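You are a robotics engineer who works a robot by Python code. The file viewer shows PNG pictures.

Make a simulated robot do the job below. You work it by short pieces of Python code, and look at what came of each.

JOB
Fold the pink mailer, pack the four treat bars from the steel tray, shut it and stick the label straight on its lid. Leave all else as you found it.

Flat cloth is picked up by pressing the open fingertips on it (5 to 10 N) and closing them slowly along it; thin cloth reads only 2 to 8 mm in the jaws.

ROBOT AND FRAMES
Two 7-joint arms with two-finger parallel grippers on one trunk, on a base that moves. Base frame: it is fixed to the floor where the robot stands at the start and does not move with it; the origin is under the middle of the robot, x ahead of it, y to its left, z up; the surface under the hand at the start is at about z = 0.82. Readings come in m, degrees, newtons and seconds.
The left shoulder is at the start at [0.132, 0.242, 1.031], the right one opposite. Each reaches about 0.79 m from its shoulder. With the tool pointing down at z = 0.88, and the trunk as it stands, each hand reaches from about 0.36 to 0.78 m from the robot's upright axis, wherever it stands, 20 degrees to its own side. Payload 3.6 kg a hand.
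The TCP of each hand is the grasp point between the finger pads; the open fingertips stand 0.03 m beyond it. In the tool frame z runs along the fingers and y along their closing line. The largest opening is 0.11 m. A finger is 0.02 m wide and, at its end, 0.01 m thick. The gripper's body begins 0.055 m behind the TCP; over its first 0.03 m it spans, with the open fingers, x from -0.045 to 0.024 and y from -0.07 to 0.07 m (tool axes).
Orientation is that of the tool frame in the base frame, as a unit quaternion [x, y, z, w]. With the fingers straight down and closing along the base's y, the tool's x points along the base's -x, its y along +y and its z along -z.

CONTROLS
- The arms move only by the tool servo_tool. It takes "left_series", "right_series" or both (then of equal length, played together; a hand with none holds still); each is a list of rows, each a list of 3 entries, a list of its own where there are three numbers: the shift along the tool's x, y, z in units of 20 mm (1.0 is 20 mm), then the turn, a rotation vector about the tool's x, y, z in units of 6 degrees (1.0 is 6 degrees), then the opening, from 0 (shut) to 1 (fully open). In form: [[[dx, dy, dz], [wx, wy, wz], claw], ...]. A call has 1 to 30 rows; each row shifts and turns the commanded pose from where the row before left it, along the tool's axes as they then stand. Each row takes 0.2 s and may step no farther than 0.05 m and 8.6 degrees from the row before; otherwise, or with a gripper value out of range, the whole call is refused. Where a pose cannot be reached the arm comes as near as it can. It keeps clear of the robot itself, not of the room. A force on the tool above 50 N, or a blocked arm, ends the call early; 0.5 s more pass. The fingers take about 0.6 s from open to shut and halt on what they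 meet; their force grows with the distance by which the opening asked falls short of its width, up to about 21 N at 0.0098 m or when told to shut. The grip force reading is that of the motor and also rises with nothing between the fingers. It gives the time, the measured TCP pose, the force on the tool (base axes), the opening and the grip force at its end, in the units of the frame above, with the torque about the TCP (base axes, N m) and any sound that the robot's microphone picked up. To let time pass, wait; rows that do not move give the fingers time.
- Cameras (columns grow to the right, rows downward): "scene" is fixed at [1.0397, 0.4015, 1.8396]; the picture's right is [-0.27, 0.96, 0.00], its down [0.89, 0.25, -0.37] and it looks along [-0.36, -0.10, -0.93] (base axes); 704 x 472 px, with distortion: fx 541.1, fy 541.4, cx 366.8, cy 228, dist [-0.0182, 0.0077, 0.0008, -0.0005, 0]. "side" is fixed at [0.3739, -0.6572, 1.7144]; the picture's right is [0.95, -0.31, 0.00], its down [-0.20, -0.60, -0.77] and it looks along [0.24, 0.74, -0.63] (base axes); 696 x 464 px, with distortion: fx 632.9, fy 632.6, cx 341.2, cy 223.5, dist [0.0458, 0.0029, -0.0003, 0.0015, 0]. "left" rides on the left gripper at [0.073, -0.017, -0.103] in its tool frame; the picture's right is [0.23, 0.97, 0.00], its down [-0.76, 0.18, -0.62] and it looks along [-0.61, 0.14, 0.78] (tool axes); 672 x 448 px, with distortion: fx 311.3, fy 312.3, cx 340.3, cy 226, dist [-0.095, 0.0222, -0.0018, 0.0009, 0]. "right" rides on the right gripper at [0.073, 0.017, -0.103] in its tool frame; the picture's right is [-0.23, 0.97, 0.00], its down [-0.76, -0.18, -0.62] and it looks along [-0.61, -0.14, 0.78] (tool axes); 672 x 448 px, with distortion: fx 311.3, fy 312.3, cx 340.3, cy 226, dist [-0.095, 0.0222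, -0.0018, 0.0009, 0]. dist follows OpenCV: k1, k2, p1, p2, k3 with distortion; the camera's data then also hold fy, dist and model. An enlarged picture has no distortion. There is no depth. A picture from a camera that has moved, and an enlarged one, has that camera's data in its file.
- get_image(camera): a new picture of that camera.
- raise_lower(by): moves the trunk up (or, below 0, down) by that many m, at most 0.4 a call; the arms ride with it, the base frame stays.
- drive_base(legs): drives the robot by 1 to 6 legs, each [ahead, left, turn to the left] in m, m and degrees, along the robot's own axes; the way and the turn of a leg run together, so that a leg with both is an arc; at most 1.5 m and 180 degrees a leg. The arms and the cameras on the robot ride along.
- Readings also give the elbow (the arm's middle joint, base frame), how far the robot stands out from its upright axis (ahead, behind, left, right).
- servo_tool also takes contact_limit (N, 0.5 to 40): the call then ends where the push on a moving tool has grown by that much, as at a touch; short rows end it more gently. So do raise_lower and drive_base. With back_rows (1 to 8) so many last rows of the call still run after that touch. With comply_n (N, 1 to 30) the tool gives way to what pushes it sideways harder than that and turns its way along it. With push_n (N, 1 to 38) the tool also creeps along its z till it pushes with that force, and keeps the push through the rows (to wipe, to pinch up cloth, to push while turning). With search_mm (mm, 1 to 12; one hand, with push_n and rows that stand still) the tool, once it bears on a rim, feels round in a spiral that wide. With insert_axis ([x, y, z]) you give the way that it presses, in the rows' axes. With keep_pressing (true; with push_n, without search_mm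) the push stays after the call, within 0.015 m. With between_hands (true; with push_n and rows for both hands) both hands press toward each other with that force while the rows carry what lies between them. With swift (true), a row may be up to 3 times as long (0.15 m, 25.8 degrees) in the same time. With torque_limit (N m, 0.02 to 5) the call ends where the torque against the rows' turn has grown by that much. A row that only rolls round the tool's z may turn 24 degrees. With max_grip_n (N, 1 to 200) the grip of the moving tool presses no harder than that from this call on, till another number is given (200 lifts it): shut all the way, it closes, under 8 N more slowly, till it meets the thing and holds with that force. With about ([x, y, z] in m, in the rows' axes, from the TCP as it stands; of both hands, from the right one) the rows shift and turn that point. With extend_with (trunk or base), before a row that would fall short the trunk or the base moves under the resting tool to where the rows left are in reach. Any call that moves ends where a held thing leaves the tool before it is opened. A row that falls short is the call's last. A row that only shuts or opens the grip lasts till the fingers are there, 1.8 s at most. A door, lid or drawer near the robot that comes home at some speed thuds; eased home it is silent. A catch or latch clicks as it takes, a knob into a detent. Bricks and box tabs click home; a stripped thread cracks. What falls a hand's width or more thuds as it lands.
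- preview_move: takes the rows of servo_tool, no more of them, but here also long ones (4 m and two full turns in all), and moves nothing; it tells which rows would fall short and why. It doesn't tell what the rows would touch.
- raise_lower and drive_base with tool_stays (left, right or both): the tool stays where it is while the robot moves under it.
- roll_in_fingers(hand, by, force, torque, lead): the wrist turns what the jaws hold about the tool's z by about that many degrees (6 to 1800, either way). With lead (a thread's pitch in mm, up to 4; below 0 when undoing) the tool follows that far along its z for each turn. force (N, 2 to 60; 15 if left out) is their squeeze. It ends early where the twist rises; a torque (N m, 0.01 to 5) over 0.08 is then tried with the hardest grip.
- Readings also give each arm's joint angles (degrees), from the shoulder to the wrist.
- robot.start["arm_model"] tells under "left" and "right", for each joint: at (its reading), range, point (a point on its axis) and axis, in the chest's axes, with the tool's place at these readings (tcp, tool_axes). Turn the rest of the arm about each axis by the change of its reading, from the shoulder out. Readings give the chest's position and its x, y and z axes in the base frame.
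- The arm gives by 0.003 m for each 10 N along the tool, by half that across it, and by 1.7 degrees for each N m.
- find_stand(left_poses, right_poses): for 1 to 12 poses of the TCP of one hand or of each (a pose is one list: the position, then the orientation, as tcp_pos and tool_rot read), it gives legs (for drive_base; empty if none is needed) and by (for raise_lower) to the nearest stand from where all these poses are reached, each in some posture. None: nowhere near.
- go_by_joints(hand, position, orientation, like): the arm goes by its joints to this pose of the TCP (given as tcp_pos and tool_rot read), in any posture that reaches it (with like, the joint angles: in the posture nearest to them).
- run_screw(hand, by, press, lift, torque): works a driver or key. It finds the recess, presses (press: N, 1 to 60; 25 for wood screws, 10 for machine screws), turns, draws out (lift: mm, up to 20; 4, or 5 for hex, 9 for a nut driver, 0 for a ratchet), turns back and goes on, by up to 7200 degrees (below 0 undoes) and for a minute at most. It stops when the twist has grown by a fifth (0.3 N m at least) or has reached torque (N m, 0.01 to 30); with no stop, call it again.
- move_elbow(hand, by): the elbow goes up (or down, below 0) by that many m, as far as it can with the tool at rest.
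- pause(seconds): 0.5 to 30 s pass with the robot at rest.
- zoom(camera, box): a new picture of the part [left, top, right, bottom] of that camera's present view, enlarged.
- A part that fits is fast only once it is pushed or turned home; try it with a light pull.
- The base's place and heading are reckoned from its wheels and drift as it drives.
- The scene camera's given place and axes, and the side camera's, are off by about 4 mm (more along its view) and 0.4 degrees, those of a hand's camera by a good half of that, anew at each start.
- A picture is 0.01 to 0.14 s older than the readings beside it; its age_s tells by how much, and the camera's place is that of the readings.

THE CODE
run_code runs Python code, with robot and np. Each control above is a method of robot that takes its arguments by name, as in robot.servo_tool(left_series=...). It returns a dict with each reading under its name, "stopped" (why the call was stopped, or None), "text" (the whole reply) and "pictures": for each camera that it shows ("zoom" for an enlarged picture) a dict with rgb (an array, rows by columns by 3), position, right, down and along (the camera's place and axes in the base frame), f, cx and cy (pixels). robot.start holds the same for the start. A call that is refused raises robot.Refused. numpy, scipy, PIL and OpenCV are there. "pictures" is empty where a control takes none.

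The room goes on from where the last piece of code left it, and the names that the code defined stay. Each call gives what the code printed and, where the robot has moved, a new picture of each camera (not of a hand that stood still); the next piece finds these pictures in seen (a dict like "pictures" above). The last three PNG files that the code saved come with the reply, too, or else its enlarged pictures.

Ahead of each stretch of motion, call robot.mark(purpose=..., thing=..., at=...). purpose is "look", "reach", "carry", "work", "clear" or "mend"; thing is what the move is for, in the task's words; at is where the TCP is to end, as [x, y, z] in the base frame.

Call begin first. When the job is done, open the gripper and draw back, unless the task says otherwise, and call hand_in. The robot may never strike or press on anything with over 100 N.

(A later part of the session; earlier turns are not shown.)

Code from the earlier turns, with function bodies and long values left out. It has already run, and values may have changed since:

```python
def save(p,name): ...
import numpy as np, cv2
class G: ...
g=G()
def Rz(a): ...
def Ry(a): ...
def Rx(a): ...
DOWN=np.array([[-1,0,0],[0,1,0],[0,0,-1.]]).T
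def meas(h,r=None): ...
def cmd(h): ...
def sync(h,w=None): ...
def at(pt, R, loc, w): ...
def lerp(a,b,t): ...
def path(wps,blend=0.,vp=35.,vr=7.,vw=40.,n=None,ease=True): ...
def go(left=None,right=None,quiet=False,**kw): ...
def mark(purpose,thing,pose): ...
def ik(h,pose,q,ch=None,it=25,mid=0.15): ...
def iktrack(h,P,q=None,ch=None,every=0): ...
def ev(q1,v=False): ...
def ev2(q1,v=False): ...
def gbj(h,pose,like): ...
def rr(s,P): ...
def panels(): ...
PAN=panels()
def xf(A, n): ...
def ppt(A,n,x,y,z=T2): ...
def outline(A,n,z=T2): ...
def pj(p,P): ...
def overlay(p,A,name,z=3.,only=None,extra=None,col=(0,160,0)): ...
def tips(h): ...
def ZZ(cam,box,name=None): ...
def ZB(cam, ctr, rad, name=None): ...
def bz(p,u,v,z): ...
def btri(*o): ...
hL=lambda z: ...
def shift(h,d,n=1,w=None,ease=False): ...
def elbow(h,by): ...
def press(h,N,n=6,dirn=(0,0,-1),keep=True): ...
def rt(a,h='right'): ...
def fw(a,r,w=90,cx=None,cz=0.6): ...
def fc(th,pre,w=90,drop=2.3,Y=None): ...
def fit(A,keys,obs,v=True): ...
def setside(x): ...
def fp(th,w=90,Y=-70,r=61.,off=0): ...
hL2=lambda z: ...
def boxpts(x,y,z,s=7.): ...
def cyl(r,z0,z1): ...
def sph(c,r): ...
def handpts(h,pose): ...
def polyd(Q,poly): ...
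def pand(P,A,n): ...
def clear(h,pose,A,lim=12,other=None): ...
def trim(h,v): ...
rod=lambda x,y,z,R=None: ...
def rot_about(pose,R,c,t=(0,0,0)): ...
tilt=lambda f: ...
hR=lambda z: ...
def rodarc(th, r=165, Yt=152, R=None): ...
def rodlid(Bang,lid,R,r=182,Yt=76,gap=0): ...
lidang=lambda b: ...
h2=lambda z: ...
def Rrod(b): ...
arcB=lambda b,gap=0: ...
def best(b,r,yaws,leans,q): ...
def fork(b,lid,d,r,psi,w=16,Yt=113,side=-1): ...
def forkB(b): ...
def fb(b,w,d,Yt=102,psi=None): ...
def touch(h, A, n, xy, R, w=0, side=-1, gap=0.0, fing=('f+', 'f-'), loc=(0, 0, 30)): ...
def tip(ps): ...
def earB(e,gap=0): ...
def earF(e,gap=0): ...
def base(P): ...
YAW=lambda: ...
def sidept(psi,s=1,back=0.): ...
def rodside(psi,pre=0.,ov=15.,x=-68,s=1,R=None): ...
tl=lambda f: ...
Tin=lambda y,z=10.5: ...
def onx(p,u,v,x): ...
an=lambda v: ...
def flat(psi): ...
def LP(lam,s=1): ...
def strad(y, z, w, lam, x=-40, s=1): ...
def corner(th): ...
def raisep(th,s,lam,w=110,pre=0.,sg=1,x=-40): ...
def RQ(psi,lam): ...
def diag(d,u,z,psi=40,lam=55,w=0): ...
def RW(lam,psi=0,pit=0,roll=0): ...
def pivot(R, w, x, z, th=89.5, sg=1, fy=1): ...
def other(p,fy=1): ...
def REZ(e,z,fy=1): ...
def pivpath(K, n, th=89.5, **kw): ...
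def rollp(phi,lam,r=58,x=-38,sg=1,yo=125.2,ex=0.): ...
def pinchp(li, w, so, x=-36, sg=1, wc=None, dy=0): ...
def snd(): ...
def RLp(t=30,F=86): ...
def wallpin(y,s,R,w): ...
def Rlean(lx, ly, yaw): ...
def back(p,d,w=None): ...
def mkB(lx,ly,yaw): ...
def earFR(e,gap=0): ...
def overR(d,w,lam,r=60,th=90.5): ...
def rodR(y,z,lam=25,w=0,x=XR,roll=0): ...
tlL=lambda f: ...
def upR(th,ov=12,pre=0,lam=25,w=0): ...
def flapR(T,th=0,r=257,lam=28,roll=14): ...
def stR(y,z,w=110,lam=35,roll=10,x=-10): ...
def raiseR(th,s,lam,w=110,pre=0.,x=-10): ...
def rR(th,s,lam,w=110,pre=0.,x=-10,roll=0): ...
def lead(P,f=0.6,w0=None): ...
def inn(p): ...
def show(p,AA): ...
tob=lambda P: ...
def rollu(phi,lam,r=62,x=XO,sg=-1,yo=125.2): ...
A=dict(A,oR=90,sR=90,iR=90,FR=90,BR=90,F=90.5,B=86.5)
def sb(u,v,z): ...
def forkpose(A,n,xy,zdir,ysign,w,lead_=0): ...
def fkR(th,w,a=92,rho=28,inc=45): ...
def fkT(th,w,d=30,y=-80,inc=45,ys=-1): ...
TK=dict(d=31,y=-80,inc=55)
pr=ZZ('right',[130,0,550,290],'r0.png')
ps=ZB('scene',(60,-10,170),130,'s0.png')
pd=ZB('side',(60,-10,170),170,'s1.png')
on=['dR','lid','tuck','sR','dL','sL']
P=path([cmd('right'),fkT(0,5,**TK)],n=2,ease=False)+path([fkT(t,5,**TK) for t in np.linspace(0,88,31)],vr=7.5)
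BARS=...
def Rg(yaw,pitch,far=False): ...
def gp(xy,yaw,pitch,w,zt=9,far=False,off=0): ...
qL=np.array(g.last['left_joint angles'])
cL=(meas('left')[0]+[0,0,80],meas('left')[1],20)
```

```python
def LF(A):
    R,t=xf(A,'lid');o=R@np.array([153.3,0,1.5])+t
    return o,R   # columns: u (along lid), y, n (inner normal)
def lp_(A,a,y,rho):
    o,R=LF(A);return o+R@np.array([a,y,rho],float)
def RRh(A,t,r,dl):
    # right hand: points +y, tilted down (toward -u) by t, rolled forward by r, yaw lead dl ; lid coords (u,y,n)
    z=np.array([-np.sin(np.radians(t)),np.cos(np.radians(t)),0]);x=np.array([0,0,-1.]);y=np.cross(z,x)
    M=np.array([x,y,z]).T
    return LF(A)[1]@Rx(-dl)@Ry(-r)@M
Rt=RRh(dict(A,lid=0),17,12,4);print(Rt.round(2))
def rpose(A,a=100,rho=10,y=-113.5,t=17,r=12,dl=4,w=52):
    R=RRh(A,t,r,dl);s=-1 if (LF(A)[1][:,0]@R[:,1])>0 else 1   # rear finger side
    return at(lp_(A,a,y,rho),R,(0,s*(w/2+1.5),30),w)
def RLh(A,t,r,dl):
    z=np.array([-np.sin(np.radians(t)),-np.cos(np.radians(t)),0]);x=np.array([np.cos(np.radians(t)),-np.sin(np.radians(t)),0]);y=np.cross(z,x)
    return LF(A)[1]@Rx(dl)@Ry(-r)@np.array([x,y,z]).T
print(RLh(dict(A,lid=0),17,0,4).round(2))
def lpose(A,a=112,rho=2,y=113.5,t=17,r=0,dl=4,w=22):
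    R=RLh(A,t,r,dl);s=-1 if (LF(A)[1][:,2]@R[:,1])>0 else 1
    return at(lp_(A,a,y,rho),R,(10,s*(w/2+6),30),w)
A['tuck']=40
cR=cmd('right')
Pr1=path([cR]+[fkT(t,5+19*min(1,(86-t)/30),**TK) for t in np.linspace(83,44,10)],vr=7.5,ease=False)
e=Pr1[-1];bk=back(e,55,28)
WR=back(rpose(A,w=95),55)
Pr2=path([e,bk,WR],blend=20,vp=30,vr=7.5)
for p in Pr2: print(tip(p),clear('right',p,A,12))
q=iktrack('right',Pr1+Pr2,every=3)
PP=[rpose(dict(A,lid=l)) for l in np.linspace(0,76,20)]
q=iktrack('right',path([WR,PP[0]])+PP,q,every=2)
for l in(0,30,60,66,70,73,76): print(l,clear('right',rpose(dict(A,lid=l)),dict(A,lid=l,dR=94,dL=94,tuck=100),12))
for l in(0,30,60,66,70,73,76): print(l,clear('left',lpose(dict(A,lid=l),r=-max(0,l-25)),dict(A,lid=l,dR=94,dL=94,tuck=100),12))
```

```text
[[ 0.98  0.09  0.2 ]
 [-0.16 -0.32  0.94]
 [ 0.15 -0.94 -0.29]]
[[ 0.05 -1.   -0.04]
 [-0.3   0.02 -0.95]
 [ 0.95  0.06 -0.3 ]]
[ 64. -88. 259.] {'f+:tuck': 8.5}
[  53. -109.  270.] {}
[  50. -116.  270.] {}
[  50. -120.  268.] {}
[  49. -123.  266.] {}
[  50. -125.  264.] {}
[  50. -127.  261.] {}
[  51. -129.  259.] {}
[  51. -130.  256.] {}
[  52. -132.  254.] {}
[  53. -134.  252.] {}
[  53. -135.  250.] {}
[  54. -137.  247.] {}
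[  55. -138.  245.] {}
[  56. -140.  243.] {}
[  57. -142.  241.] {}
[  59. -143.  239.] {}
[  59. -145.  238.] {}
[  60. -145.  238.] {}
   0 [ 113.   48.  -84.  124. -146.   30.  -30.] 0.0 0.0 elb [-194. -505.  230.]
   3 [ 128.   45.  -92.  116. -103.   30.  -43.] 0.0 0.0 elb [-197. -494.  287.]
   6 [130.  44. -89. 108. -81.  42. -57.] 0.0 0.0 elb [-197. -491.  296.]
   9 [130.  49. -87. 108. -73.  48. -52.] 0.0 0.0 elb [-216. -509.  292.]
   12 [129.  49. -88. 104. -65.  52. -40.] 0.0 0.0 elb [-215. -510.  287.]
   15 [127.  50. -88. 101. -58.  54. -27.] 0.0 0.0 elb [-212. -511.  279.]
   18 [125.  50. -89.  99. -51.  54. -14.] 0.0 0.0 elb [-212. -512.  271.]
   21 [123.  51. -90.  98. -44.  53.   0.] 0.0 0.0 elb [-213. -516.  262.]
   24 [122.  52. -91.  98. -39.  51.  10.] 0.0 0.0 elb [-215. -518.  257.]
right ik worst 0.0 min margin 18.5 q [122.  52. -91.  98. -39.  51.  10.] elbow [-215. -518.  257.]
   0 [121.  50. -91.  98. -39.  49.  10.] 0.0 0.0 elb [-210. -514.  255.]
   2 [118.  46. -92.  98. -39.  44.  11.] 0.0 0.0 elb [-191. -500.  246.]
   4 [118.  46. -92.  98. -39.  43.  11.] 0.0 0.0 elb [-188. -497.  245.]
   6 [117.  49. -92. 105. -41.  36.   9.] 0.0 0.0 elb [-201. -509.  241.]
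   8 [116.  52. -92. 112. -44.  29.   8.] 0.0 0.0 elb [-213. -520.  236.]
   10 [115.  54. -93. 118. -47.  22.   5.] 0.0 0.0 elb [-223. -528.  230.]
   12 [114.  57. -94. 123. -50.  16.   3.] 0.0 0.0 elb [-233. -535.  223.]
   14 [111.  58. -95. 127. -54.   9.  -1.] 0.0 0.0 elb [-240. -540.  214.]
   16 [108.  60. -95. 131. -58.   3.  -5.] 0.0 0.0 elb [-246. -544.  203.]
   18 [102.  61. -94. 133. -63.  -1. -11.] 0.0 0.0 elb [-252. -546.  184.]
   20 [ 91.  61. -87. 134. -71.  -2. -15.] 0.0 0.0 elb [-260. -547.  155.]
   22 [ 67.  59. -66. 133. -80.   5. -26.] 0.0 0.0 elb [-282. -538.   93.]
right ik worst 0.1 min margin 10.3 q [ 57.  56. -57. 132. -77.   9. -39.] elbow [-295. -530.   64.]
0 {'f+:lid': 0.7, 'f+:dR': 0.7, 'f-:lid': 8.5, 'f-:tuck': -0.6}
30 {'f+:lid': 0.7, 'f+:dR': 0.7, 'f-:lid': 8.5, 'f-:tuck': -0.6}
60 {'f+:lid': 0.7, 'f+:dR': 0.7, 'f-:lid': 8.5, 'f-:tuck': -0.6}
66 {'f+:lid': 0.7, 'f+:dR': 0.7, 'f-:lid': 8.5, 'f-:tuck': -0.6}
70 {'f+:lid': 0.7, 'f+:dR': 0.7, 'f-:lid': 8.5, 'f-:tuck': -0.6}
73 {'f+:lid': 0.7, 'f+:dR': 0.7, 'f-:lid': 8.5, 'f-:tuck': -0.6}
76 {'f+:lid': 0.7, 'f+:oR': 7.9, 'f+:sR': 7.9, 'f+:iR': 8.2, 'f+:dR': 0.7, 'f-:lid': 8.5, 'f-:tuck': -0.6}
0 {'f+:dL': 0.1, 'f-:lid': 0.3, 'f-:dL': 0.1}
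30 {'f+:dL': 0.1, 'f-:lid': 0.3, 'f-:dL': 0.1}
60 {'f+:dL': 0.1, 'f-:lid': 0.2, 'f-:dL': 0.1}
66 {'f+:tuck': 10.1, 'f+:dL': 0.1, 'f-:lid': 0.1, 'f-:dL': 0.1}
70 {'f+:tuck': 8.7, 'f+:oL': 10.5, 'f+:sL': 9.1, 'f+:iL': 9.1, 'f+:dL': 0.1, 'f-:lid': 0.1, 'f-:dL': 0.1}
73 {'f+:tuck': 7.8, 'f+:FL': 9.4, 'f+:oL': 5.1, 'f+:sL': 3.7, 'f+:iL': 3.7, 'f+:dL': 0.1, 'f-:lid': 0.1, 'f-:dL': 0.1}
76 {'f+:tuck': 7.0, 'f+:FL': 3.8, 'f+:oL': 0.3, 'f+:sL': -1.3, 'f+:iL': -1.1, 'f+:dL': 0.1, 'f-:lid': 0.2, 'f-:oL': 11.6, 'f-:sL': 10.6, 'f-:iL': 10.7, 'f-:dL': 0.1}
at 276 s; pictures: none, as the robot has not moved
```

```python
def rpose(A,a=100,rho=1,y=-113.5,t=17,r=12,dl=4,w=52):
    # pivot = near (rear-most in rho) inner corner of the rear fingertip
    R=RRh(A,t,r,dl);s=-1 if (LF(A)[1][:,0]@R[:,1])>0 else 1
    return at(lp_(A,a,y,rho),R,(10,s*(w/2+1.5),30),w)
def lidc(A,P): o,R=LF(A);return ((np.array(P)-o)@R).round(1)
def fcorn(A,p):  # four inner tip corners in lid coords
    w=p[2]/2+1.5;return lidc(A,[p[0]+p[1]@[sx*10,sy*w,30] for sy in(-1,1) for sx in(1,-1)])
def track(h,P,q,show=2):
    rg=np.array(g.AM[h]['range']);out=[]
    for i,p in enumerate(P):
        q1,e,a,J=ik(h,p,q,None,it=10);out.append((q1,e+3*a,J[3],np.abs(q1-q).max(),np.minimum(q1-rg[:,0],rg[:,1]-q1).min()));q=q1
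    print('  worst',round(max(o[1] for o in out),1),'maxstep',round(max(o[3] for o in out),1),'margin',round(min(o[4] for o in out),1),'min elbowZ',round(min(o[2][2] for o in out)),'end',q.round(0),out[-1][2].round(0))
    if show: 
        for o in out[::show]: print('     ',o[0].round(0),o[2].round(0))
    return q
qR=np.array(g.last['right_joint angles'])
for t,dle,a_,w_ in((17,-10,100,52),(24,-15,100,54),(27,-22,100,55),(22,-22,88,66),(30,-30,100,57)):
    print('t',t,'dl',dle,'a',a_)
    WR=back(rpose(A,t=t,a=a_,w=95),55)
    q=iktrack('right',Pr1+path([e,bk,WR],blend=20,vp=30,vr=7.5)+path([WR,rpose(A,t=t,a=a_,w=w_)]),qR)
    L_=np.linspace(0,76,20);PP=[rpose(dict(A,lid=l),t=t,a=a_,w=w_,dl=np.interp(l,[22,62],[4,dle])) for l in L_]
    track('right',PP,q,show=4)
    print('  corners',fcorn(dict(A,lid=68),PP[-3]).tolist())
    print('  ',clear('right',PP[-1],dict(A,lid=76,dR=90,dL=90,tuck=100),12))
```

```text
t 17 dl -10 a 100
right ik worst 0.0 min margin 18.5 q [118.  46. -92.  98. -39.  43.  11.] elbow [-188. -497.  244.]
  worst 0.0 maxstep 3.6 margin 11.9 min elbowZ 169 end [ 96.  61. -92. 132. -69.   8. -36.] [-257. -547.  169.]
      [118.  46. -92.  98. -39.  42.  11.] [-188. -498.  244.]
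      [116.  52. -92. 112. -44.  29.   7.] [-212. -520.  235.]
      [111.  56. -90. 121. -49.  22.  -3.] [-229. -533.  217.]
      [106.  58. -89. 126. -55.  20. -17.] [-240. -540.  200.]
      [102.  60. -91. 130. -63.  16. -28.] [-249. -545.  188.]
  corners [[151.4, -99.6, 14.6], [147.3, -103.0, 33.8], [100.0, -113.5, 1.0], [95.8, -116.9, 20.3]]
   {'f+:lid': 0.3, 'f+:oR': 8.5, 'f+:sR': 7.7, 'f+:iR': 8.0, 'f+:dR': -0.0, 'f-:lid': 11.8, 'f-:tuck': -1.5, 'f-:dR': 10.9}
t 24 dl -15 a 100
right ik worst 0.0 min margin 18.5 q [123.  44. -95.  98. -47.  45.  20.] elbow [-184. -489.  267.]
  worst 0.0 maxstep 17.7 margin 6.9 min elbowZ 183 end [ 102.   60.  -95.  137. -139.   15.   32.] [-251. -546.  183.]
      [123.  44. -95.  98. -47.  45.  20.] [-185. -489.  267.]
      [125.  50. -99. 113. -55.  28.  23.] [-211. -513.  266.]
      [ 124.   54. -101.  123.  -63.   19.   17.] [-228. -528.  256.]
      [ 122.   57. -103.  129.  -71.   15.    7.] [-237. -536.  247.]
      [ 126.   57. -114.  134. -101.    8.   21.] [-241. -537.  255.]
  corners [[150.9, -93.9, 17.5], [146.8, -99.0, 36.4], [100.0, -113.5, 1.0], [95.8, -118.6, 19.9]]
   {'f+:lid': 0.3, 'f+:oR': 8.8, 'f+:sR': 8.5, 'f+:iR': 8.6, 'f+:dR': -0.0, 'f-:F': 9.8, 'f-:tuck': -1.5}
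t 27 dl -22 a 100
right ik worst 0.0 min margin 18.5 q [125.  42. -97.  97. -50.  47.  23.] elbow [-183. -484.  276.]
  worst 0.0 maxstep 17.9 margin 5.5 min elbowZ 216 end [ 113.   58. -103.  138. -140.   21.   34.] [-241. -541.  216.]
      [125.  43. -97.  98. -50.  46.  23.] [-183. -485.  276.]
      [ 128.   49. -101.  114.  -59.   29.   29.] [-211. -509.  279.]
      [ 128.   53. -103.  123.  -67.   21.   22.] [-226. -524.  270.]
      [ 126.   55. -104.  128.  -75.   20.    9.] [-234. -531.  261.]
      [ 130.   55. -113.  134.  -98.   16.   15.] [-237. -531.  270.]
  corners [[150.5, -93.1, 20.8], [146.4, -100.4, 39.0], [100.0, -113.5, 1.0], [95.8, -120.8, 19.1]]
   {'f+:lid': 0.3, 'f+:oR': 9.6, 'f+:sR': 9.2, 'f+:iR': 9.9, 'f+:dR': -0.0, 'f-:F': 6.8, 'f-:tuck': -1.5, 'f-:sR': 11.5, 'f-:iR': 11.5}
t 22 dl -22 a 88
right ik worst 0.0 min margin 18.5 q [121.  44. -95.  99. -45.  43.  18.] elbow [-185. -491.  258.]
  worst 0.0 maxstep 15.4 margin 10.5 min elbowZ 227 end [ 117.   58. -108.  134. -108.   13.    7.] [-238. -538.  227.]
      [121.  44. -95.  99. -45.  43.  18.] [-185. -492.  258.]
      [122.  50. -97. 113. -52.  27.  18.] [-210. -514.  255.]
      [118.  54. -96. 120. -57.  23.   6.] [-223. -527.  238.]
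      [115.  56. -94. 124. -63.  26. -10.] [-229. -533.  227.]
      [ 117.   57. -100.  129.  -76.   24.  -15.] [-234. -535.  232.]
  corners [[150.6, -94.5, 23.0], [146.4, -101.8, 41.2], [88.0, -113.5, 1.0], [83.8, -120.8, 19.1]]
   {'f+:lid': 0.3, 'f+:oR': 5.9, 'f+:sR': 5.6, 'f+:iR': 6.6, 'f+:dR': -0.0, 'f-:F': 4.8, 'f-:tuck': -1.5, 'f-:oR': 11.7, 'f-:sR': 8.9, 'f-:iR': 8.9}
t 30 dl -30 a 100
right ik worst 0.0 min margin 18.5 q [127.  41. -98.  97. -53.  48.  26.] elbow [-181. -479.  285.]
  worst 0.0 maxstep 14.7 margin 4.6 min elbowZ 251 end [ 124.   55. -110.  139. -137.   27.   31.] [-230. -531.  251.]
      [127.  41. -98.  97. -53.  48.  26.] [-181. -479.  285.]
      [ 131.   48. -103.  114.  -64.   29.   35.] [-210. -504.  292.]
      [ 131.   52. -104.  123.  -71.   23.   26.] [-224. -519.  282.]
      [ 129.   54. -105.  127.  -77.   26.    8.] [-229. -525.  273.]
      [ 133.   53. -112.  133.  -96.   25.    9.] [-231. -522.  286.]
  corners [[150.8, -92.9, 25.4], [146.7, -102.7, 42.3], [100.0, -113.5, 1.0], [95.8, -123.3, 17.9]]
   {'f+:lid': 0.3, 'f+:oR': 10.4, 'f+:sR': 10.4, 'f+:iR': 11.9, 'f+:dR': -0.0, 'f-:F': 2.9, 'f-:tuck': -1.1, 'f-:sR': 9.2, 'f-:iR': 9.2}
at 276 s; pictures: none, as the robot has not moved
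```

```python
def hk(A,tau,t=36,r=12,dl=4,w=61,d=36,y=-88,gap=0):
    R=RRh(A,t,r,dl);s=1 if (LF(A)[1][:,0]@R[:,1])>0 else -1
    return at(ppt(dict(A,tuck=tau),'tuck',307+d,y,-gap),R,(-10,s*(w/2+1.5),30),w)
for tau,gap in((40,10),(40,0),(70,0),(100,0)):
    p=hk(A,tau,gap=gap);print(tau,fcorn(A,p).tolist(),clear('right',p,dict(A,tuck=tau),12))
H0=hk(A,40,gap=10);WR=(H0[0]+YAW()@[0,-50,8],H0[1],61)
Pr2=path([e,bk,WR],blend=20,vp=30,vr=7.5)
print([clear('right',p,A,10) for p in Pr2])
q=iktrack('right',Pr1+Pr2);print(len(Pr1),len(Pr2))
# left
sync('left',0);trim('left',(0.3,-1,-8))
c0=cmd('left');m0=meas('left')
xy,yw,_=BARS['plain'];GP=gp(xy,yw,34,66,far=True);HP=back(GP,85)
upL=(m0[0]+[0,14,72],m0[1],22)
m1=lerp(upL,HP,0.35);m1=(np.array([-20,250,140.]),m1[1],40)
PL=path([c0,(c0[0]+[0,1,16],c0[1],20),upL,m1,HP],blend=35,vp=38,vr=7.5)
for p in PL: print(tip(p),round(p[2]),clear('left',p,A,15))
q=iktrack('left',PL+[GP],every=3)
```

```text
40 [[192.8, -89.4, -5.2], [188.7, -88.0, 14.3], [142.2, -127.6, -13.3], [138.0, -126.3, 6.2]] {'f+:dR': 8.0, 'f-:tuck': 10.0}
40 [[186.4, -89.4, 2.5], [182.2, -88.0, 22.0], [135.8, -127.6, -5.6], [131.6, -126.3, 13.9]] {'f+:dR': 4.3, 'f-:tuck': -0.0}
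70 [[171.6, -89.4, 13.8], [167.4, -88.0, 33.3], [120.9, -127.6, 5.7], [116.8, -126.3, 25.2]] {'f+:dR': -1.2, 'f-:tuck': 0.0}
100 [[153.1, -89.4, 16.2], [148.9, -88.0, 35.7], [102.4, -127.6, 8.1], [98.3, -126.3, 27.6]] {'f+:dR': -1.0, 'f-:tuck': -0.0}
[{'f+:tuck': 8.5}, {}, {}, {}, {}, {}, {}, {}, {}, {}, {}, {}, {}, {}, {}, {}, {}, {}, {}]
right ik worst 0.0 min margin 18.5 q [134.  43. -98.  87. -56.  67.  19.] elbow [-197. -484.  313.]
6 19
[-72.  14.  28.] 17 {'f+:F': 4.7, 'f-:F': 11.3, 'body:F': 5.6}
[-72.  22.  64.] 21 {'f+:F': 8.6, 'f-:F': 12.5}
[-67.  47.  89.] 24 {'f+:F': 12.9}
[-57.  82.  95.] 27 {}
[-47. 118. 100.] 30 {}
[-37. 154. 104.] 33 {}
[-27. 190. 109.] 36 {}
[-14. 225. 112.] 39 {}
[ 10. 255. 111.] 42 {}
[ 40. 280. 108.] 45 {}
[ 71. 304. 105.] 48 {}
[100. 329. 102.] 51 {}
[130. 354.  98.] 54 {}
[160. 379.  95.] 57 {}
[189. 404.  92.] 60 {}
[219. 429.  88.] 63 {}
[239. 446.  86.] 65 {}
[248. 454.  85.] 66 {}
   0 [  93.   47.  -70.  128. -112.   89.  -37.] 0.0 0.0 elb [-115.  397.  157.]
   3 [ 100.   59.  -63.  129. -103.   95.  -40.] 0.0 0.0 elb [-156.  446.  193.]
   6 [ 98.  78. -59. 126. -99.  95. -46.] 0.0 0.0 elb [-244.  499.  206.]
   9 [  96.   83.  -60.  113. -102.   93.  -46.] 0.0 0.0 elb [-267.  507.  208.]
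   12 [  96.   76.  -61.   94. -111.   90.  -40.] 0.0 0.0 elb [-234.  495.  200.]
   15 [ 100.   65.  -63.   68. -121.   87.  -36.] 0.0 0.0 elb [-178.  463.  196.]
   18 [  99.   45.  -62.   32. -120.   75.  -44.] 0.0 0.0 elb [-105.  387.  181.]
left ik worst 0.0 min margin 15.0 q [  99.   45.  -62.   32. -120.   75.  -44.] elbow [-105.  387.  181.]
at 276 s; pictures: none, as the robot has not moved
```

```python
mark('clear','tuck of the mailer lid',Pr1[-1])
go(right=Pr1,quiet=True);print(g.last['stopped'])
if not g.last['stopped']:
    Pr2=path([cmd('right'),bk,WR],blend=20,vp=30,vr=7.5)
    mark('reach','plain treat bar in the steel tray',GP)
    go(left=PL,right=Pr2)
```

```text
None
left tcp [233.3 456.1  98.8] err [  2.1  -0.6 -11.1] rot err [-0.8  1.3 -0.3] F,T [-0.3 -0.2 -0.5] [ 0.03  0.01 -0.02] w 0.066 0.0 q [101.2, 58.2, -63.7, 54.3, -122.4, 85.2, -36.3] elb [-150.  438.  196.]
right tcp [  79.5 -176.7  264.8] err [ 1.5  1.2 -0.5] rot err [-0.1  0.2 -0. ] F,T [ 0.6 -0.2  0.9] [-0.03  0.    0.02] w 0.0613 0.0 q [131.4, 43.0, -93.0, 87.3, -60.5, 69.3, 21.1] elb [-192. -482.  305.]
t 282.8 stopped None chest [-399.  -31.  214.] ["left joints allow a turn about the tool's z of: [140.0, -220.0]", "right joints allow a turn about the tool's z of: [180.0, -190.0]"]
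at 283 s; pictures: scene, right, left, side
```

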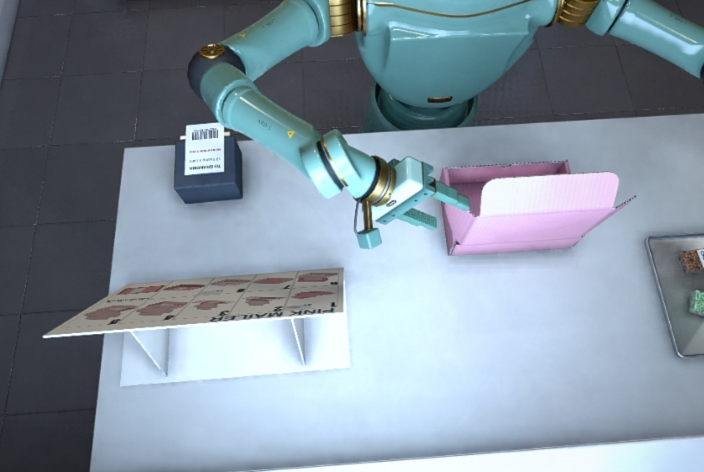

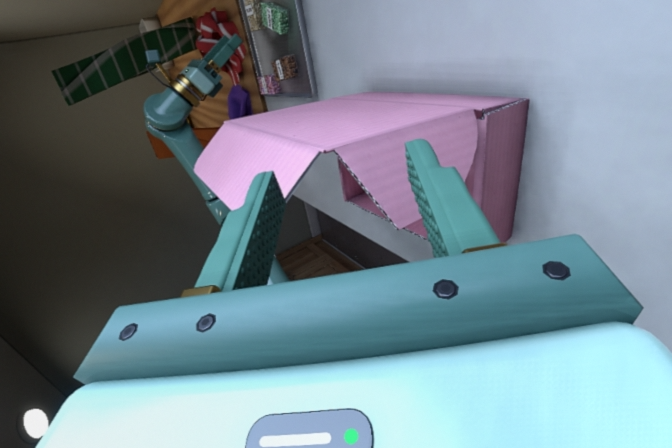

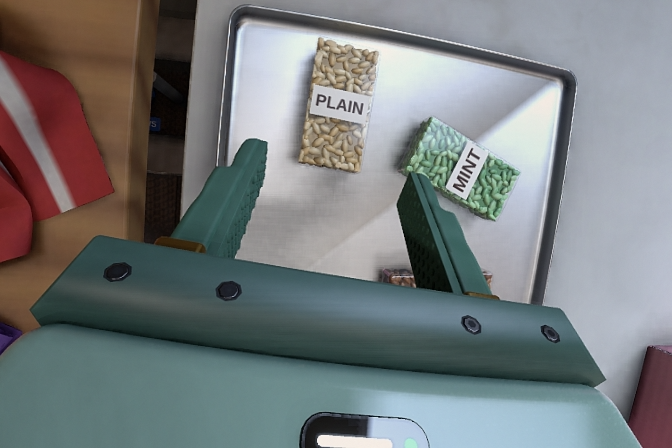

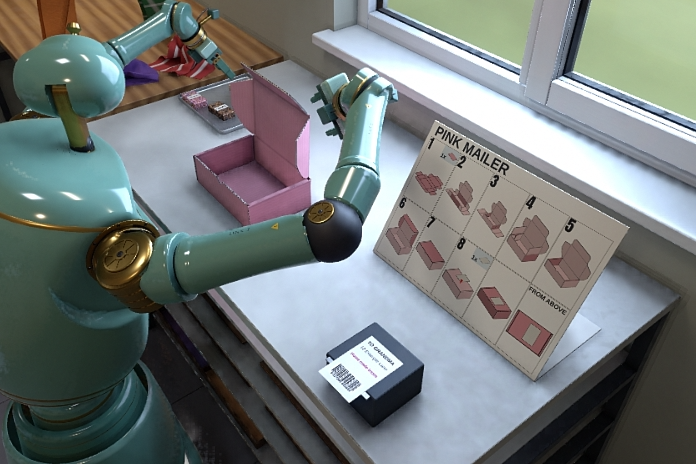

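```python
sync('left',66)
pl=ZZ('left',[270,15,560,235],'l0.png')
ps=ZB('scene',(30,10,120),140,'s0.png');pd=ZB('side',(30,10,140),190,'s1.png')
on=['dR','lid','tuck','sR','dL','sL','F']
overlay(ps,A,'o2.png',z=1.5,only=on);overlay(pd,A,'o3.png',z=1.5,only=on);save(pl,'l0.png')
```

```text
at 283 s; pictures: o2.png, o3.png, l0.png
```

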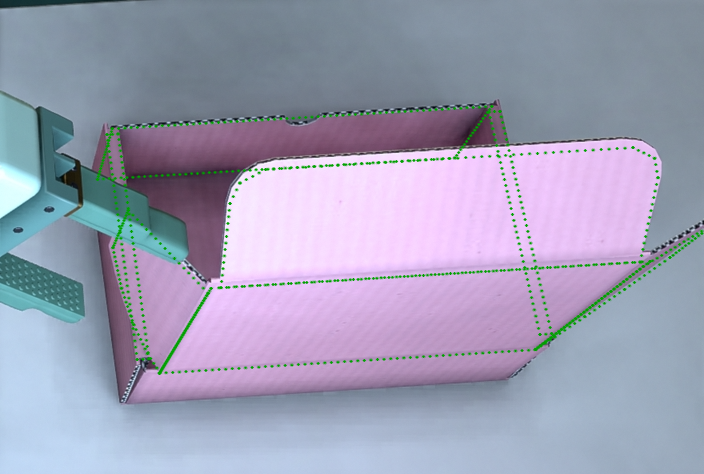

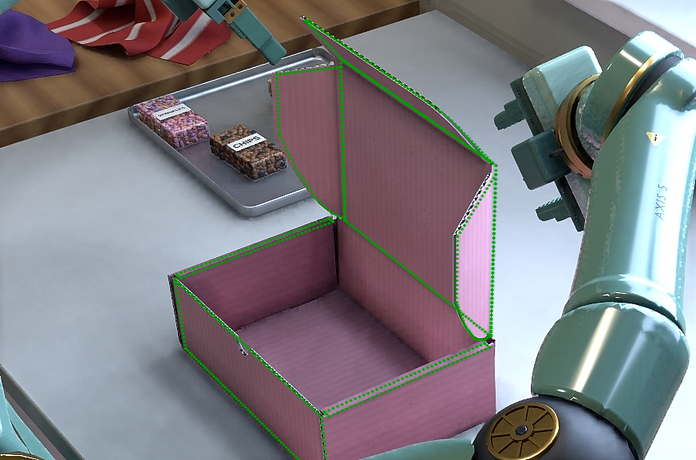

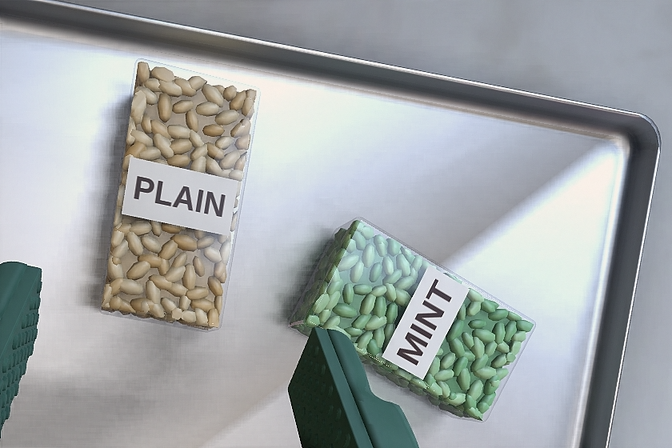

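```python
A['lid']=0.8
def rect(p,uv,z=26):
    C=np.array([bz(p,u,v,z) for u,v in uv]);c=C.mean(0);e=[np.linalg.norm(C[i]-C[(i+1)%4]) for i in range(4)]
    d1=(C[1]-C[0])+(C[2]-C[3]);d2=(C[2]-C[1])+(C[3]-C[0])
    print(C[:,:2].tolist(),'centre',c.round(1),'sides',np.round(e,1),'dirs',np.degrees(np.arctan2(d1[1],d1[0])).round(1),np.degrees(np.arctan2(d2[1],d2[0])).round(1));return c
rect(pl,[(135,58),(260,88),(222,332),(99,313)])
rect(pl,[(357,217),(537,323),(486,424),(308,325)])
pL=seen['left']
for z in(0,30,60,90):
    print(z,bz(pL,140,20,z),bz(pL,126,220,z),'|',bz(pd,40,118,z),bz(pd,380,15,z))
print('white table edge',bz(pL,197,20,0),bz(pL,183,180,0),bz(pd,20,142,0))
```

```text
[[338.5, 461.4], [332.8, 420.7], [253.9, 431.3], [259.0, 472.5]] centre [296.  446.5  26. ] sides [41.1 79.6 41.5 80.3] dirs -97.5 172.2
[[293.9, 385.3], [260.1, 314.1], [223.0, 331.4], [257.1, 401.1]] centre [258.5 358.   26. ] sides [78.8 40.9 77.6 40. ] dirs -115.7 155.9
0 [355.1 578.7   0. ] [221.4 591.2   0. ] | [ 55.2 600.5  -0. ] [475.1 556.9   0. ]
30 [340.1 564.6  30. ] [224.3 575.4  30. ] | [ 31.1 546.6  30. ] [436.9 504.4  30. ]
60 [325.1 550.4  60. ] [227.2 559.6  60. ] | [  6.9 492.6  60. ] [398.7 451.9  60. ]
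90 [310.1 536.3  90. ] [230.1 543.8  90. ] | [-17.3 438.6  90. ] [360.5 399.4  90. ]
white table edge [356.7 541.2   0. ] [249.2 551.    0. ] [ 13.8 568.3   0. ]
at 283 s; pictures: none, as the robot has not moved
```

```python
BARS['plain']=((295.5,446.3),-7.7,41);BARS['mint']=((257.5,357.5),-25,79)
PITCH={'plain':34,'mint':25,'chips':24,'sprinkles':12}
SLOT={'plain':(-13,-50,-90),'mint':(36,-50,0),'chips':(36,50,0),'sprinkles':(-13,50,0)}
def grasp(nm,w): xy,yw,L_=BARS[nm];return gp(xy,yw,PITCH[nm],w,far=True)
def place(nm,w,dz=1.0):
    x,y,yw=SLOT[nm];c=base((x,y,0));p=gp(c[:2],A['yaw']+yw,PITCH[nm],w,far=True);return (p[0]+[0,0,dz],p[1],w)
def barpts(nm,pose):
    G_=grasp(nm,0);xy,yw,L_=BARS[nm];hx,hy=(40,20.5) if nm=='plain' else (20.5,40)
    P=boxpts((-hx,hx),(-hy,hy),(2.5,26))@Rz(yw).T+[xy[0],xy[1],0]
    return (P-G_[0])@G_[1]@pose[1].T+pose[0]
def bclear(nm,pose,lim=12):
    P=barpts(nm,pose);return {n:round(float(d),1) for n in PAN for d in [pand(P,A,n).min()] if d<lim}
def carry(nm):
    G_=grasp(nm,0);D=place(nm,0)
    u1=(G_[0]+Rz(BARS[nm][1])@[-14,0,50],G_[1],0)
    x,y,_=SLOT[nm]
    def over(bx,by,dz,R): return (D[0]+YAW()@[bx-x,by-y,dz],R,0)
    Rm=lerp(G_,D,0.8)[1]
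    if nm=='plain': v=[over(-10,255,98,lerp(G_,D,0.68)[1]),over(-22,110,98,lerp(G_,D,0.92)[1]),over(x,y+28,92,D[1]),over(x,y,25,D[1])]
    else: v=[over(-18,245,98,lerp(G_,D,0.8)[1]),over(min(x,0)-14,y+8,96,D[1]),over(x,y,28,D[1])]
    return [G_,u1]+v+[D]
q=np.array(g.last['left_joint angles'])
for nm in('plain','mint','chips','sprinkles'):
    W=carry(nm);P=path(W,blend=30,vp=38,vr=7.5);ww=BARS[nm][2]
    print('==',nm,len(P))
    for p in P:
        c1=clear('left',(p[0],p[1],ww),A,14,cmd('right'));c2=bclear(nm,p)
        if c1 or c2: print('  ',tip(p),{k:v for k,v in c1.items() if 'tray' not in k and 'table' not in k},'bar',c2)
    q=iktrack('left',path([cmd('left'),W[0]])+P)
```

```text
== plain 21
   [292. 447.  34.] {} bar {}
   [-13. -39.  27.] {'body:F': 13.0} bar {'base': 11.5}
   [-13. -39.  16.] {'f+:base': 7.0, 'f-:base': 7.0, 'body:F': 8.9} bar {'base': 0.5}
left ik worst 0.0 min margin 26.6 q [  90.   37.  -70.  114. -114.   84.  -43.] elbow [-90. 352. 135.]
== mint 20
   [254. 359.  33.] {} bar {}
   [ 30. -40.  50.] {'f+:sR': 11.2, 'f+:iR': 11.2} bar {}
   [ 37. -42.  25.] {'f+:BR': 13.0, 'f+:sR': 10.0, 'f+:iR': 10.0, 'cam:lid': 12.7} bar {'base': 11.7}
   [ 37. -42.  14.] {'f+:base': 7.0, 'f+:BR': 13.0, 'f+:sR': 10.0, 'f+:iR': 10.0, 'f-:base': 7.0, 'body:sR': 11.3, 'body:iR': 11.3, 'cam:lid': 12.2} bar {'base': 0.5}
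left ik worst 0.0 min margin 10.5 q [ 112.   19.  -92.  111. -147.  108.   58.] elbow [-50. 256. 224.]
== chips 16
   [158. 369.  32.] {} bar {}
   [21. 64. 78.] {'f-:sL': 11.3, 'f-:iL': 11.3} bar {}
   [41. 59. 48.] {'f-:sL': 9.5, 'f-:iL': 9.5} bar {}
   [47. 58. 25.] {'f-:BL': 13.5, 'f-:sL': 10.5, 'f-:iL': 10.5, 'cam:lid': 9.7} bar {'base': 11.1}
   [47. 58. 14.] {'f+:base': 7.0, 'f-:base': 7.0, 'f-:BL': 13.5, 'f-:sL': 10.5, 'f-:iL': 10.5, 'body:sL': 11.8, 'body:iL': 11.8, 'cam:lid': 9.2} bar {'base': 0.5}
left ik worst 0.0 min margin 11.3 q [ 107.   38.  -87.  121. -148.  108.   48.] elbow [-81. 353. 203.]
== sprinkles 17
   [139. 473.  31.] {} bar {}
   [-13.  94. 108.] {'cam:tuck': 4.7} bar {}
   [-11.  69.  84.] {'f-:sL': 12.4, 'f-:iL': 12.4} bar {}
   [-5. 64. 49.] {'f-:sL': 9.3, 'f-:iL': 9.3} bar {}
   [-3. 62. 23.] {'f-:FL': 13.5, 'f-:sL': 10.5, 'f-:iL': 10.5} bar {'base': 11.5}
   [-3. 62. 12.] {'f+:base': 7.0, 'f-:base': 7.0, 'f-:FL': 13.5, 'f-:sL': 10.5, 'f-:iL': 10.5, 'body:F': 12.2} bar {'base': 0.5}
left ik worst 0.0 min margin 19.6 q [ 101.   37.  -78.  122. -144.  121.   41.] elbow [-81. 350. 181.]
at 283 s; pictures: none, as the robot has not moved
```

```python
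PITCH['chips']=26;PITCH['sprinkles']=15
G_=grasp('plain',64)
P=path([cmd('left'),back(G_,35),G_],blend=15,vp=28)
mark('reach','plain treat bar',G_)
go(left=P+[(G_[0],G_[1],0)],max_grip_n=10)
```

```text
left tcp [279.7 447.3  41.7] err [-0.7 -1.   2.2] rot err [-0.1  0.  -0.1] F,T [0.1 0.6 0.3] [-0.04 -0.    0.01] w 0.0412 9.9 q [98.7, 45.8, -62.5, 34.3, -121.4, 74.5, -39.4] elb [-104.  391.  179.]
right tcp [  79.4 -176.4  264.4] err [ 1.3  1.5 -0.9] rot err [-0.1  0.2 -0. ] F,T [0.  0.5 0.5] [0.01 0.   0.01] w 0.0613 0.0 q [131.3, 43.0, -93.0, 87.4, -60.5, 69.2, 21.2] elb [-192. -482.  305.]
t 286.0 stopped None chest [-399.  -31.  214.] ["left joints allow a turn about the tool's z of: [130.0, -220.0]"]
at 286 s; pictures: scene, left, side
```

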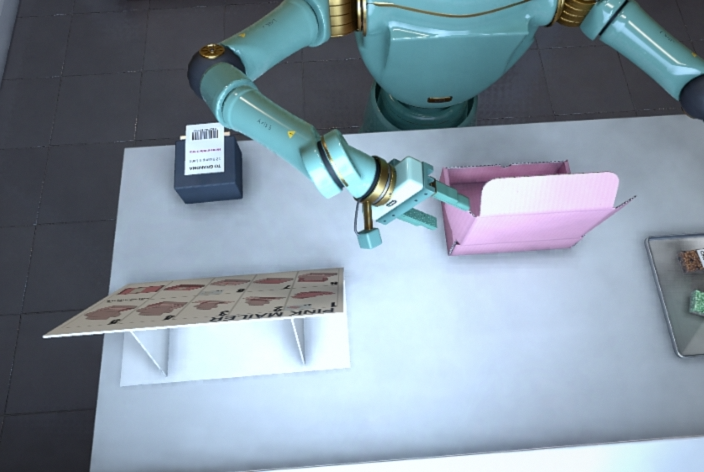

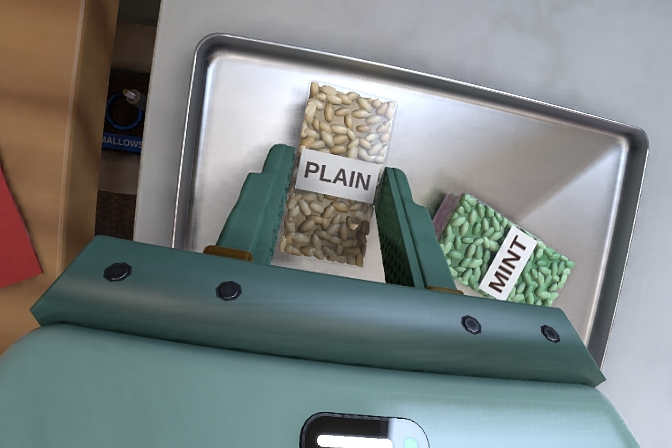

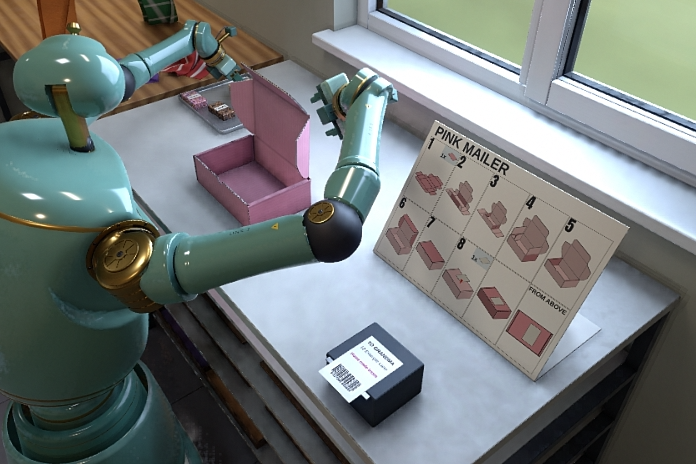

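```python
rect(seen['left'],[(310,81),(397,101),(364,266),(276,250)])
def place(nm,w,dz=1.5):
    x,y,yw=SLOT[nm];c=base((x,y,0));p=gp(c[:2],A['yaw']+yw,PITCH[nm],w,far=True);return (p[0]+[0,0,dz],p[1],w)
W=carry('plain');W[0]=cmd('left');P=path(W,blend=30,vp=38,vr=7.5)
# soften the landing
P=P[:-1]+[lerp(P[-2],P[-1],0.75),P[-1]]
mark('carry','plain treat bar',W[-1])
go(left=P)
```

```text
[[337.6, 463.4], [332.6, 423.2], [255.7, 434.0], [261.8, 475.0]] centre [296.9 448.9  26. ] sides [40.5 77.7 41.5 76.7] dirs -97.8 171.7
left tcp [-11.6 -23.   39.2] err [ 0.1 -1.  -1.8] rot err [ 0.1 -0.2  0.1] F,T [-0.3 -1.   0.6] [-0.13 -0.03  0.  ] w 0.0412 9.9 q [91.3, 37.7, -70.7, 113.9, -113.6, 83.9, -41.9] elb [-87. 355. 137.]
right tcp [  79.3 -176.4  264.4] err [ 1.3  1.4 -0.9] rot err [-0.1  0.2 -0. ] F,T [ 0.3 -0.5 -0.1] [-0.02  0.01  0.02] w 0.0613 0.0 q [131.6, 43.0, -92.9, 87.4, -60.5, 69.3, 21.3] elb [-190. -483.  302.]
t 290.7 stopped None chest [-398.  -31.  211.] ["left joints allow a turn about the tool's z of: [130.0, -250.0]"]
at 291 s; pictures: scene, left, side
```

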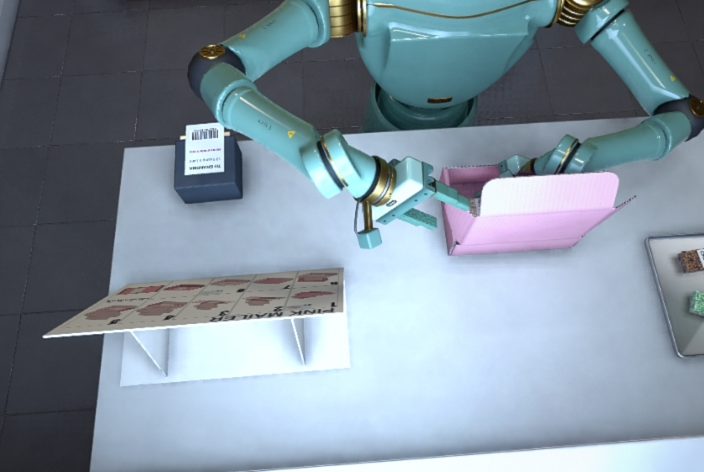

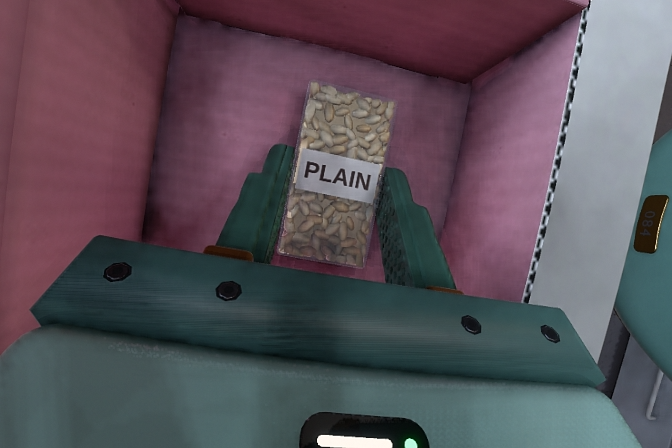

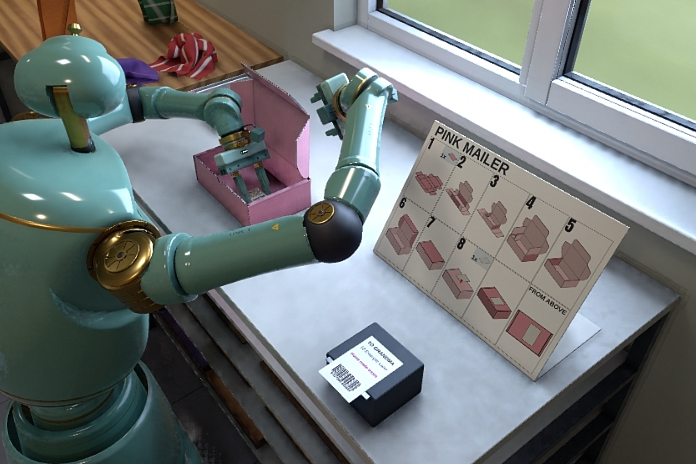

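```python
BARS['mint']=((258.3,358.3),-25,79)
def nextpath(prevn,nm,wrel,wopen):
    c=cmd('left');D=(c[0],c[1],wrel);G_=grasp(nm,wopen);x,y,_=SLOT[prevn]
    def over(bx,by,dz,R,w): return (D[0]+YAW()@[bx-x,by-y,dz],R,w)
    if prevn=='plain': v=[over(x,y+6,25,D[1],wrel),over(x-3,y+40,88,D[1],wrel+4),over(-24,110,90,lerp(D,G_,0.1)[1],60),over(-10,255,90,lerp(D,G_,0.35)[1],80)]
    else: v=[over(x-6,y,28,D[1],wrel),over(min(x,0)-24,y+6,90,D[1],wrel),over(-26,245,90,lerp(D,G_,0.25)[1],wopen)]
    pre=(G_[0]+Rz(BARS[nm][1])@[-18,0,48],G_[1],wopen)
    P=path([D]+v+[pre,G_],blend=28,vp=38,vr=7.5)
    return D,P[:-1]+[lerp(P[-2],P[-1],0.75),P[-1]]
def chk(P,lim=12):
    for p in P:
        c1={k:v for k,v in clear('left',p,A,lim,cmd('right')).items() if 'tray' not in k and 'table' not in k and 'base' not in k}
        if c1: print('  ',tip(p),c1)
    return iktrack('left',P)
D,P=nextpath('plain','mint',52,102);chk(P);print(len(P),[tip(p).tolist() for p in P[-6:]])
```

```text
left ik worst 0.0 min margin 26.0 q [  99.   48.  -66.   51. -123.   89.  -45.] elbow [-112.  400.  178.]
20 [[186.0, 338.0, 73.0], [219.0, 354.0, 66.0], [247.0, 362.0, 47.0], [256.0, 359.0, 23.0], [259.0, 358.0, 16.0], [260.0, 358.0, 13.0]]
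at 291 s; pictures: none, as the robot has not moved
```

```python
mark('clear','plain treat bar',D);go(left=[D],quiet=True)
mark('reach','mint treat bar',P[-1])
go(left=P+[(P[-1][0],P[-1][1],0)],max_grip_n=10)
```

```text
left tcp [248.3 362.5  41.7] err [-0.1 -0.5  1.3] rot err [-0.1 -0.3  0.1] F,T [1.  0.4 2.7] [-0.03 -0.04  0.  ] w 0.0794 10.1 q [99.2, 48.6, -67.2, 52.4, -122.7, 88.6, -44.6] elb [-113.  404.  178.]
right tcp [  78.  -176.7  264.4] err [-0.1  1.2 -0.9] rot err [-0.1  0.2 -0. ] F,T [ 0.2  0.5 -0.4] [-0.   -0.01  0.  ] w 0.0613 0.1 q [131.7, 43.0, -92.9, 87.5, -60.6, 69.4, 21.4] elb [-191. -486.  303.]
t 297.8 stopped None chest [-398.  -32.  211.] ["left joints allow a turn about the tool's z of: [130.0, -230.0]"]
at 298 s; pictures: scene, left, side
```

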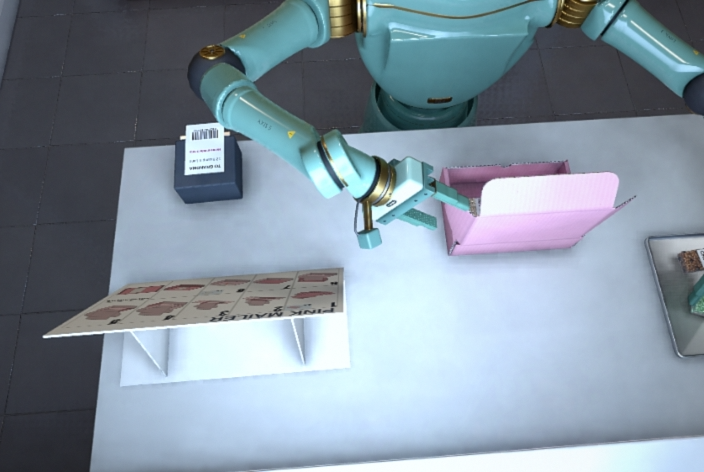

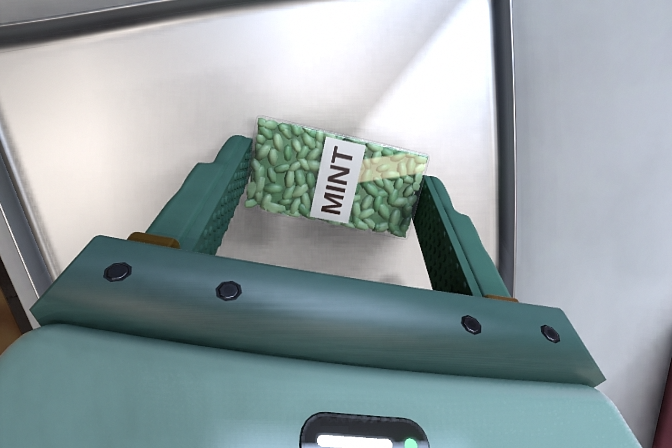

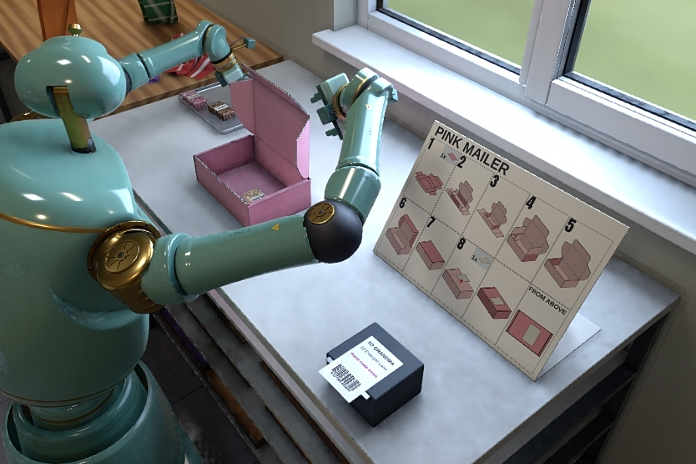

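```python
c=rect(seen['left'],[(258,116),(429,156),(406,238),(246,205)])
off=(c[:2]-np.array(BARS['mint'][0]))@Rz(-25)[:2,:2];print('offset in bar axes',off.round(1))
def docarry(nm):
    W=carry(nm);W[0]=cmd('left');P=path(W,blend=30,vp=38,vr=7.5)
    P=P[:-1]+[lerp(P[-2],P[-1],0.75),P[-1]]
    chk([(p[0],p[1],80) for p in P],10);print([bclear(nm,p,8) for p in P if bclear(nm,p,8)])
    return P
if abs(off[0])<4:
    P=docarry('mint');mark('carry','mint treat bar',P[-1]);go(left=P)
```

```text
[[295.6, 386.4], [262.1, 316.4], [226.6, 333.8], [260.2, 402.1]] centre [261.1 359.7  26. ] sides [77.6 39.5 76.1 38.7] dirs -115.9 155.0
offset in bar axes [2.  2.4]
   [ 37. -42.  26.] {'f+:sR': 9.5, 'f+:iR': 9.5}
   [ 37. -42.  18.] {'f+:sR': 9.5, 'f+:iR': 9.5}
   [ 37. -42.  15.] {'f+:sR': 9.5, 'f+:iR': 9.5}
left ik worst 0.0 min margin 10.5 q [ 113.   20.  -93.  111. -146.  107.   59.] elbow [-49. 256. 227.]
[{'base': 3.8}, {'base': 1.0}]
left tcp [ 24.6 -41.6  41.9] err [-0.2 -1.  -0. ] rot err [ 0.  -0.2 -0. ] F,T [ 0.3 -0.3  0. ] [-0.04 -0.02  0.  ] w 0.0794 10.3 q [111.8, 19.4, -92.6, 111.5, -147.0, 107.5, 58.6] elb [-47. 257. 228.]
right tcp [  77.9 -176.7  264.6] err [-0.2  1.2 -0.7] rot err [-0.1  0.2 -0. ] F,T [-0.4  1.   0.6] [0.   0.01 0.  ] w 0.0613 0.0 q [131.2, 43.0, -93.0, 87.4, -60.5, 69.1, 21.2] elb [-192. -486.  305.]
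t 302.3 stopped None chest [-398.  -32.  215.] ["left joints allow a turn about the tool's z of: [260.0, -120.0]"]
at 302 s; pictures: scene, left, side
```

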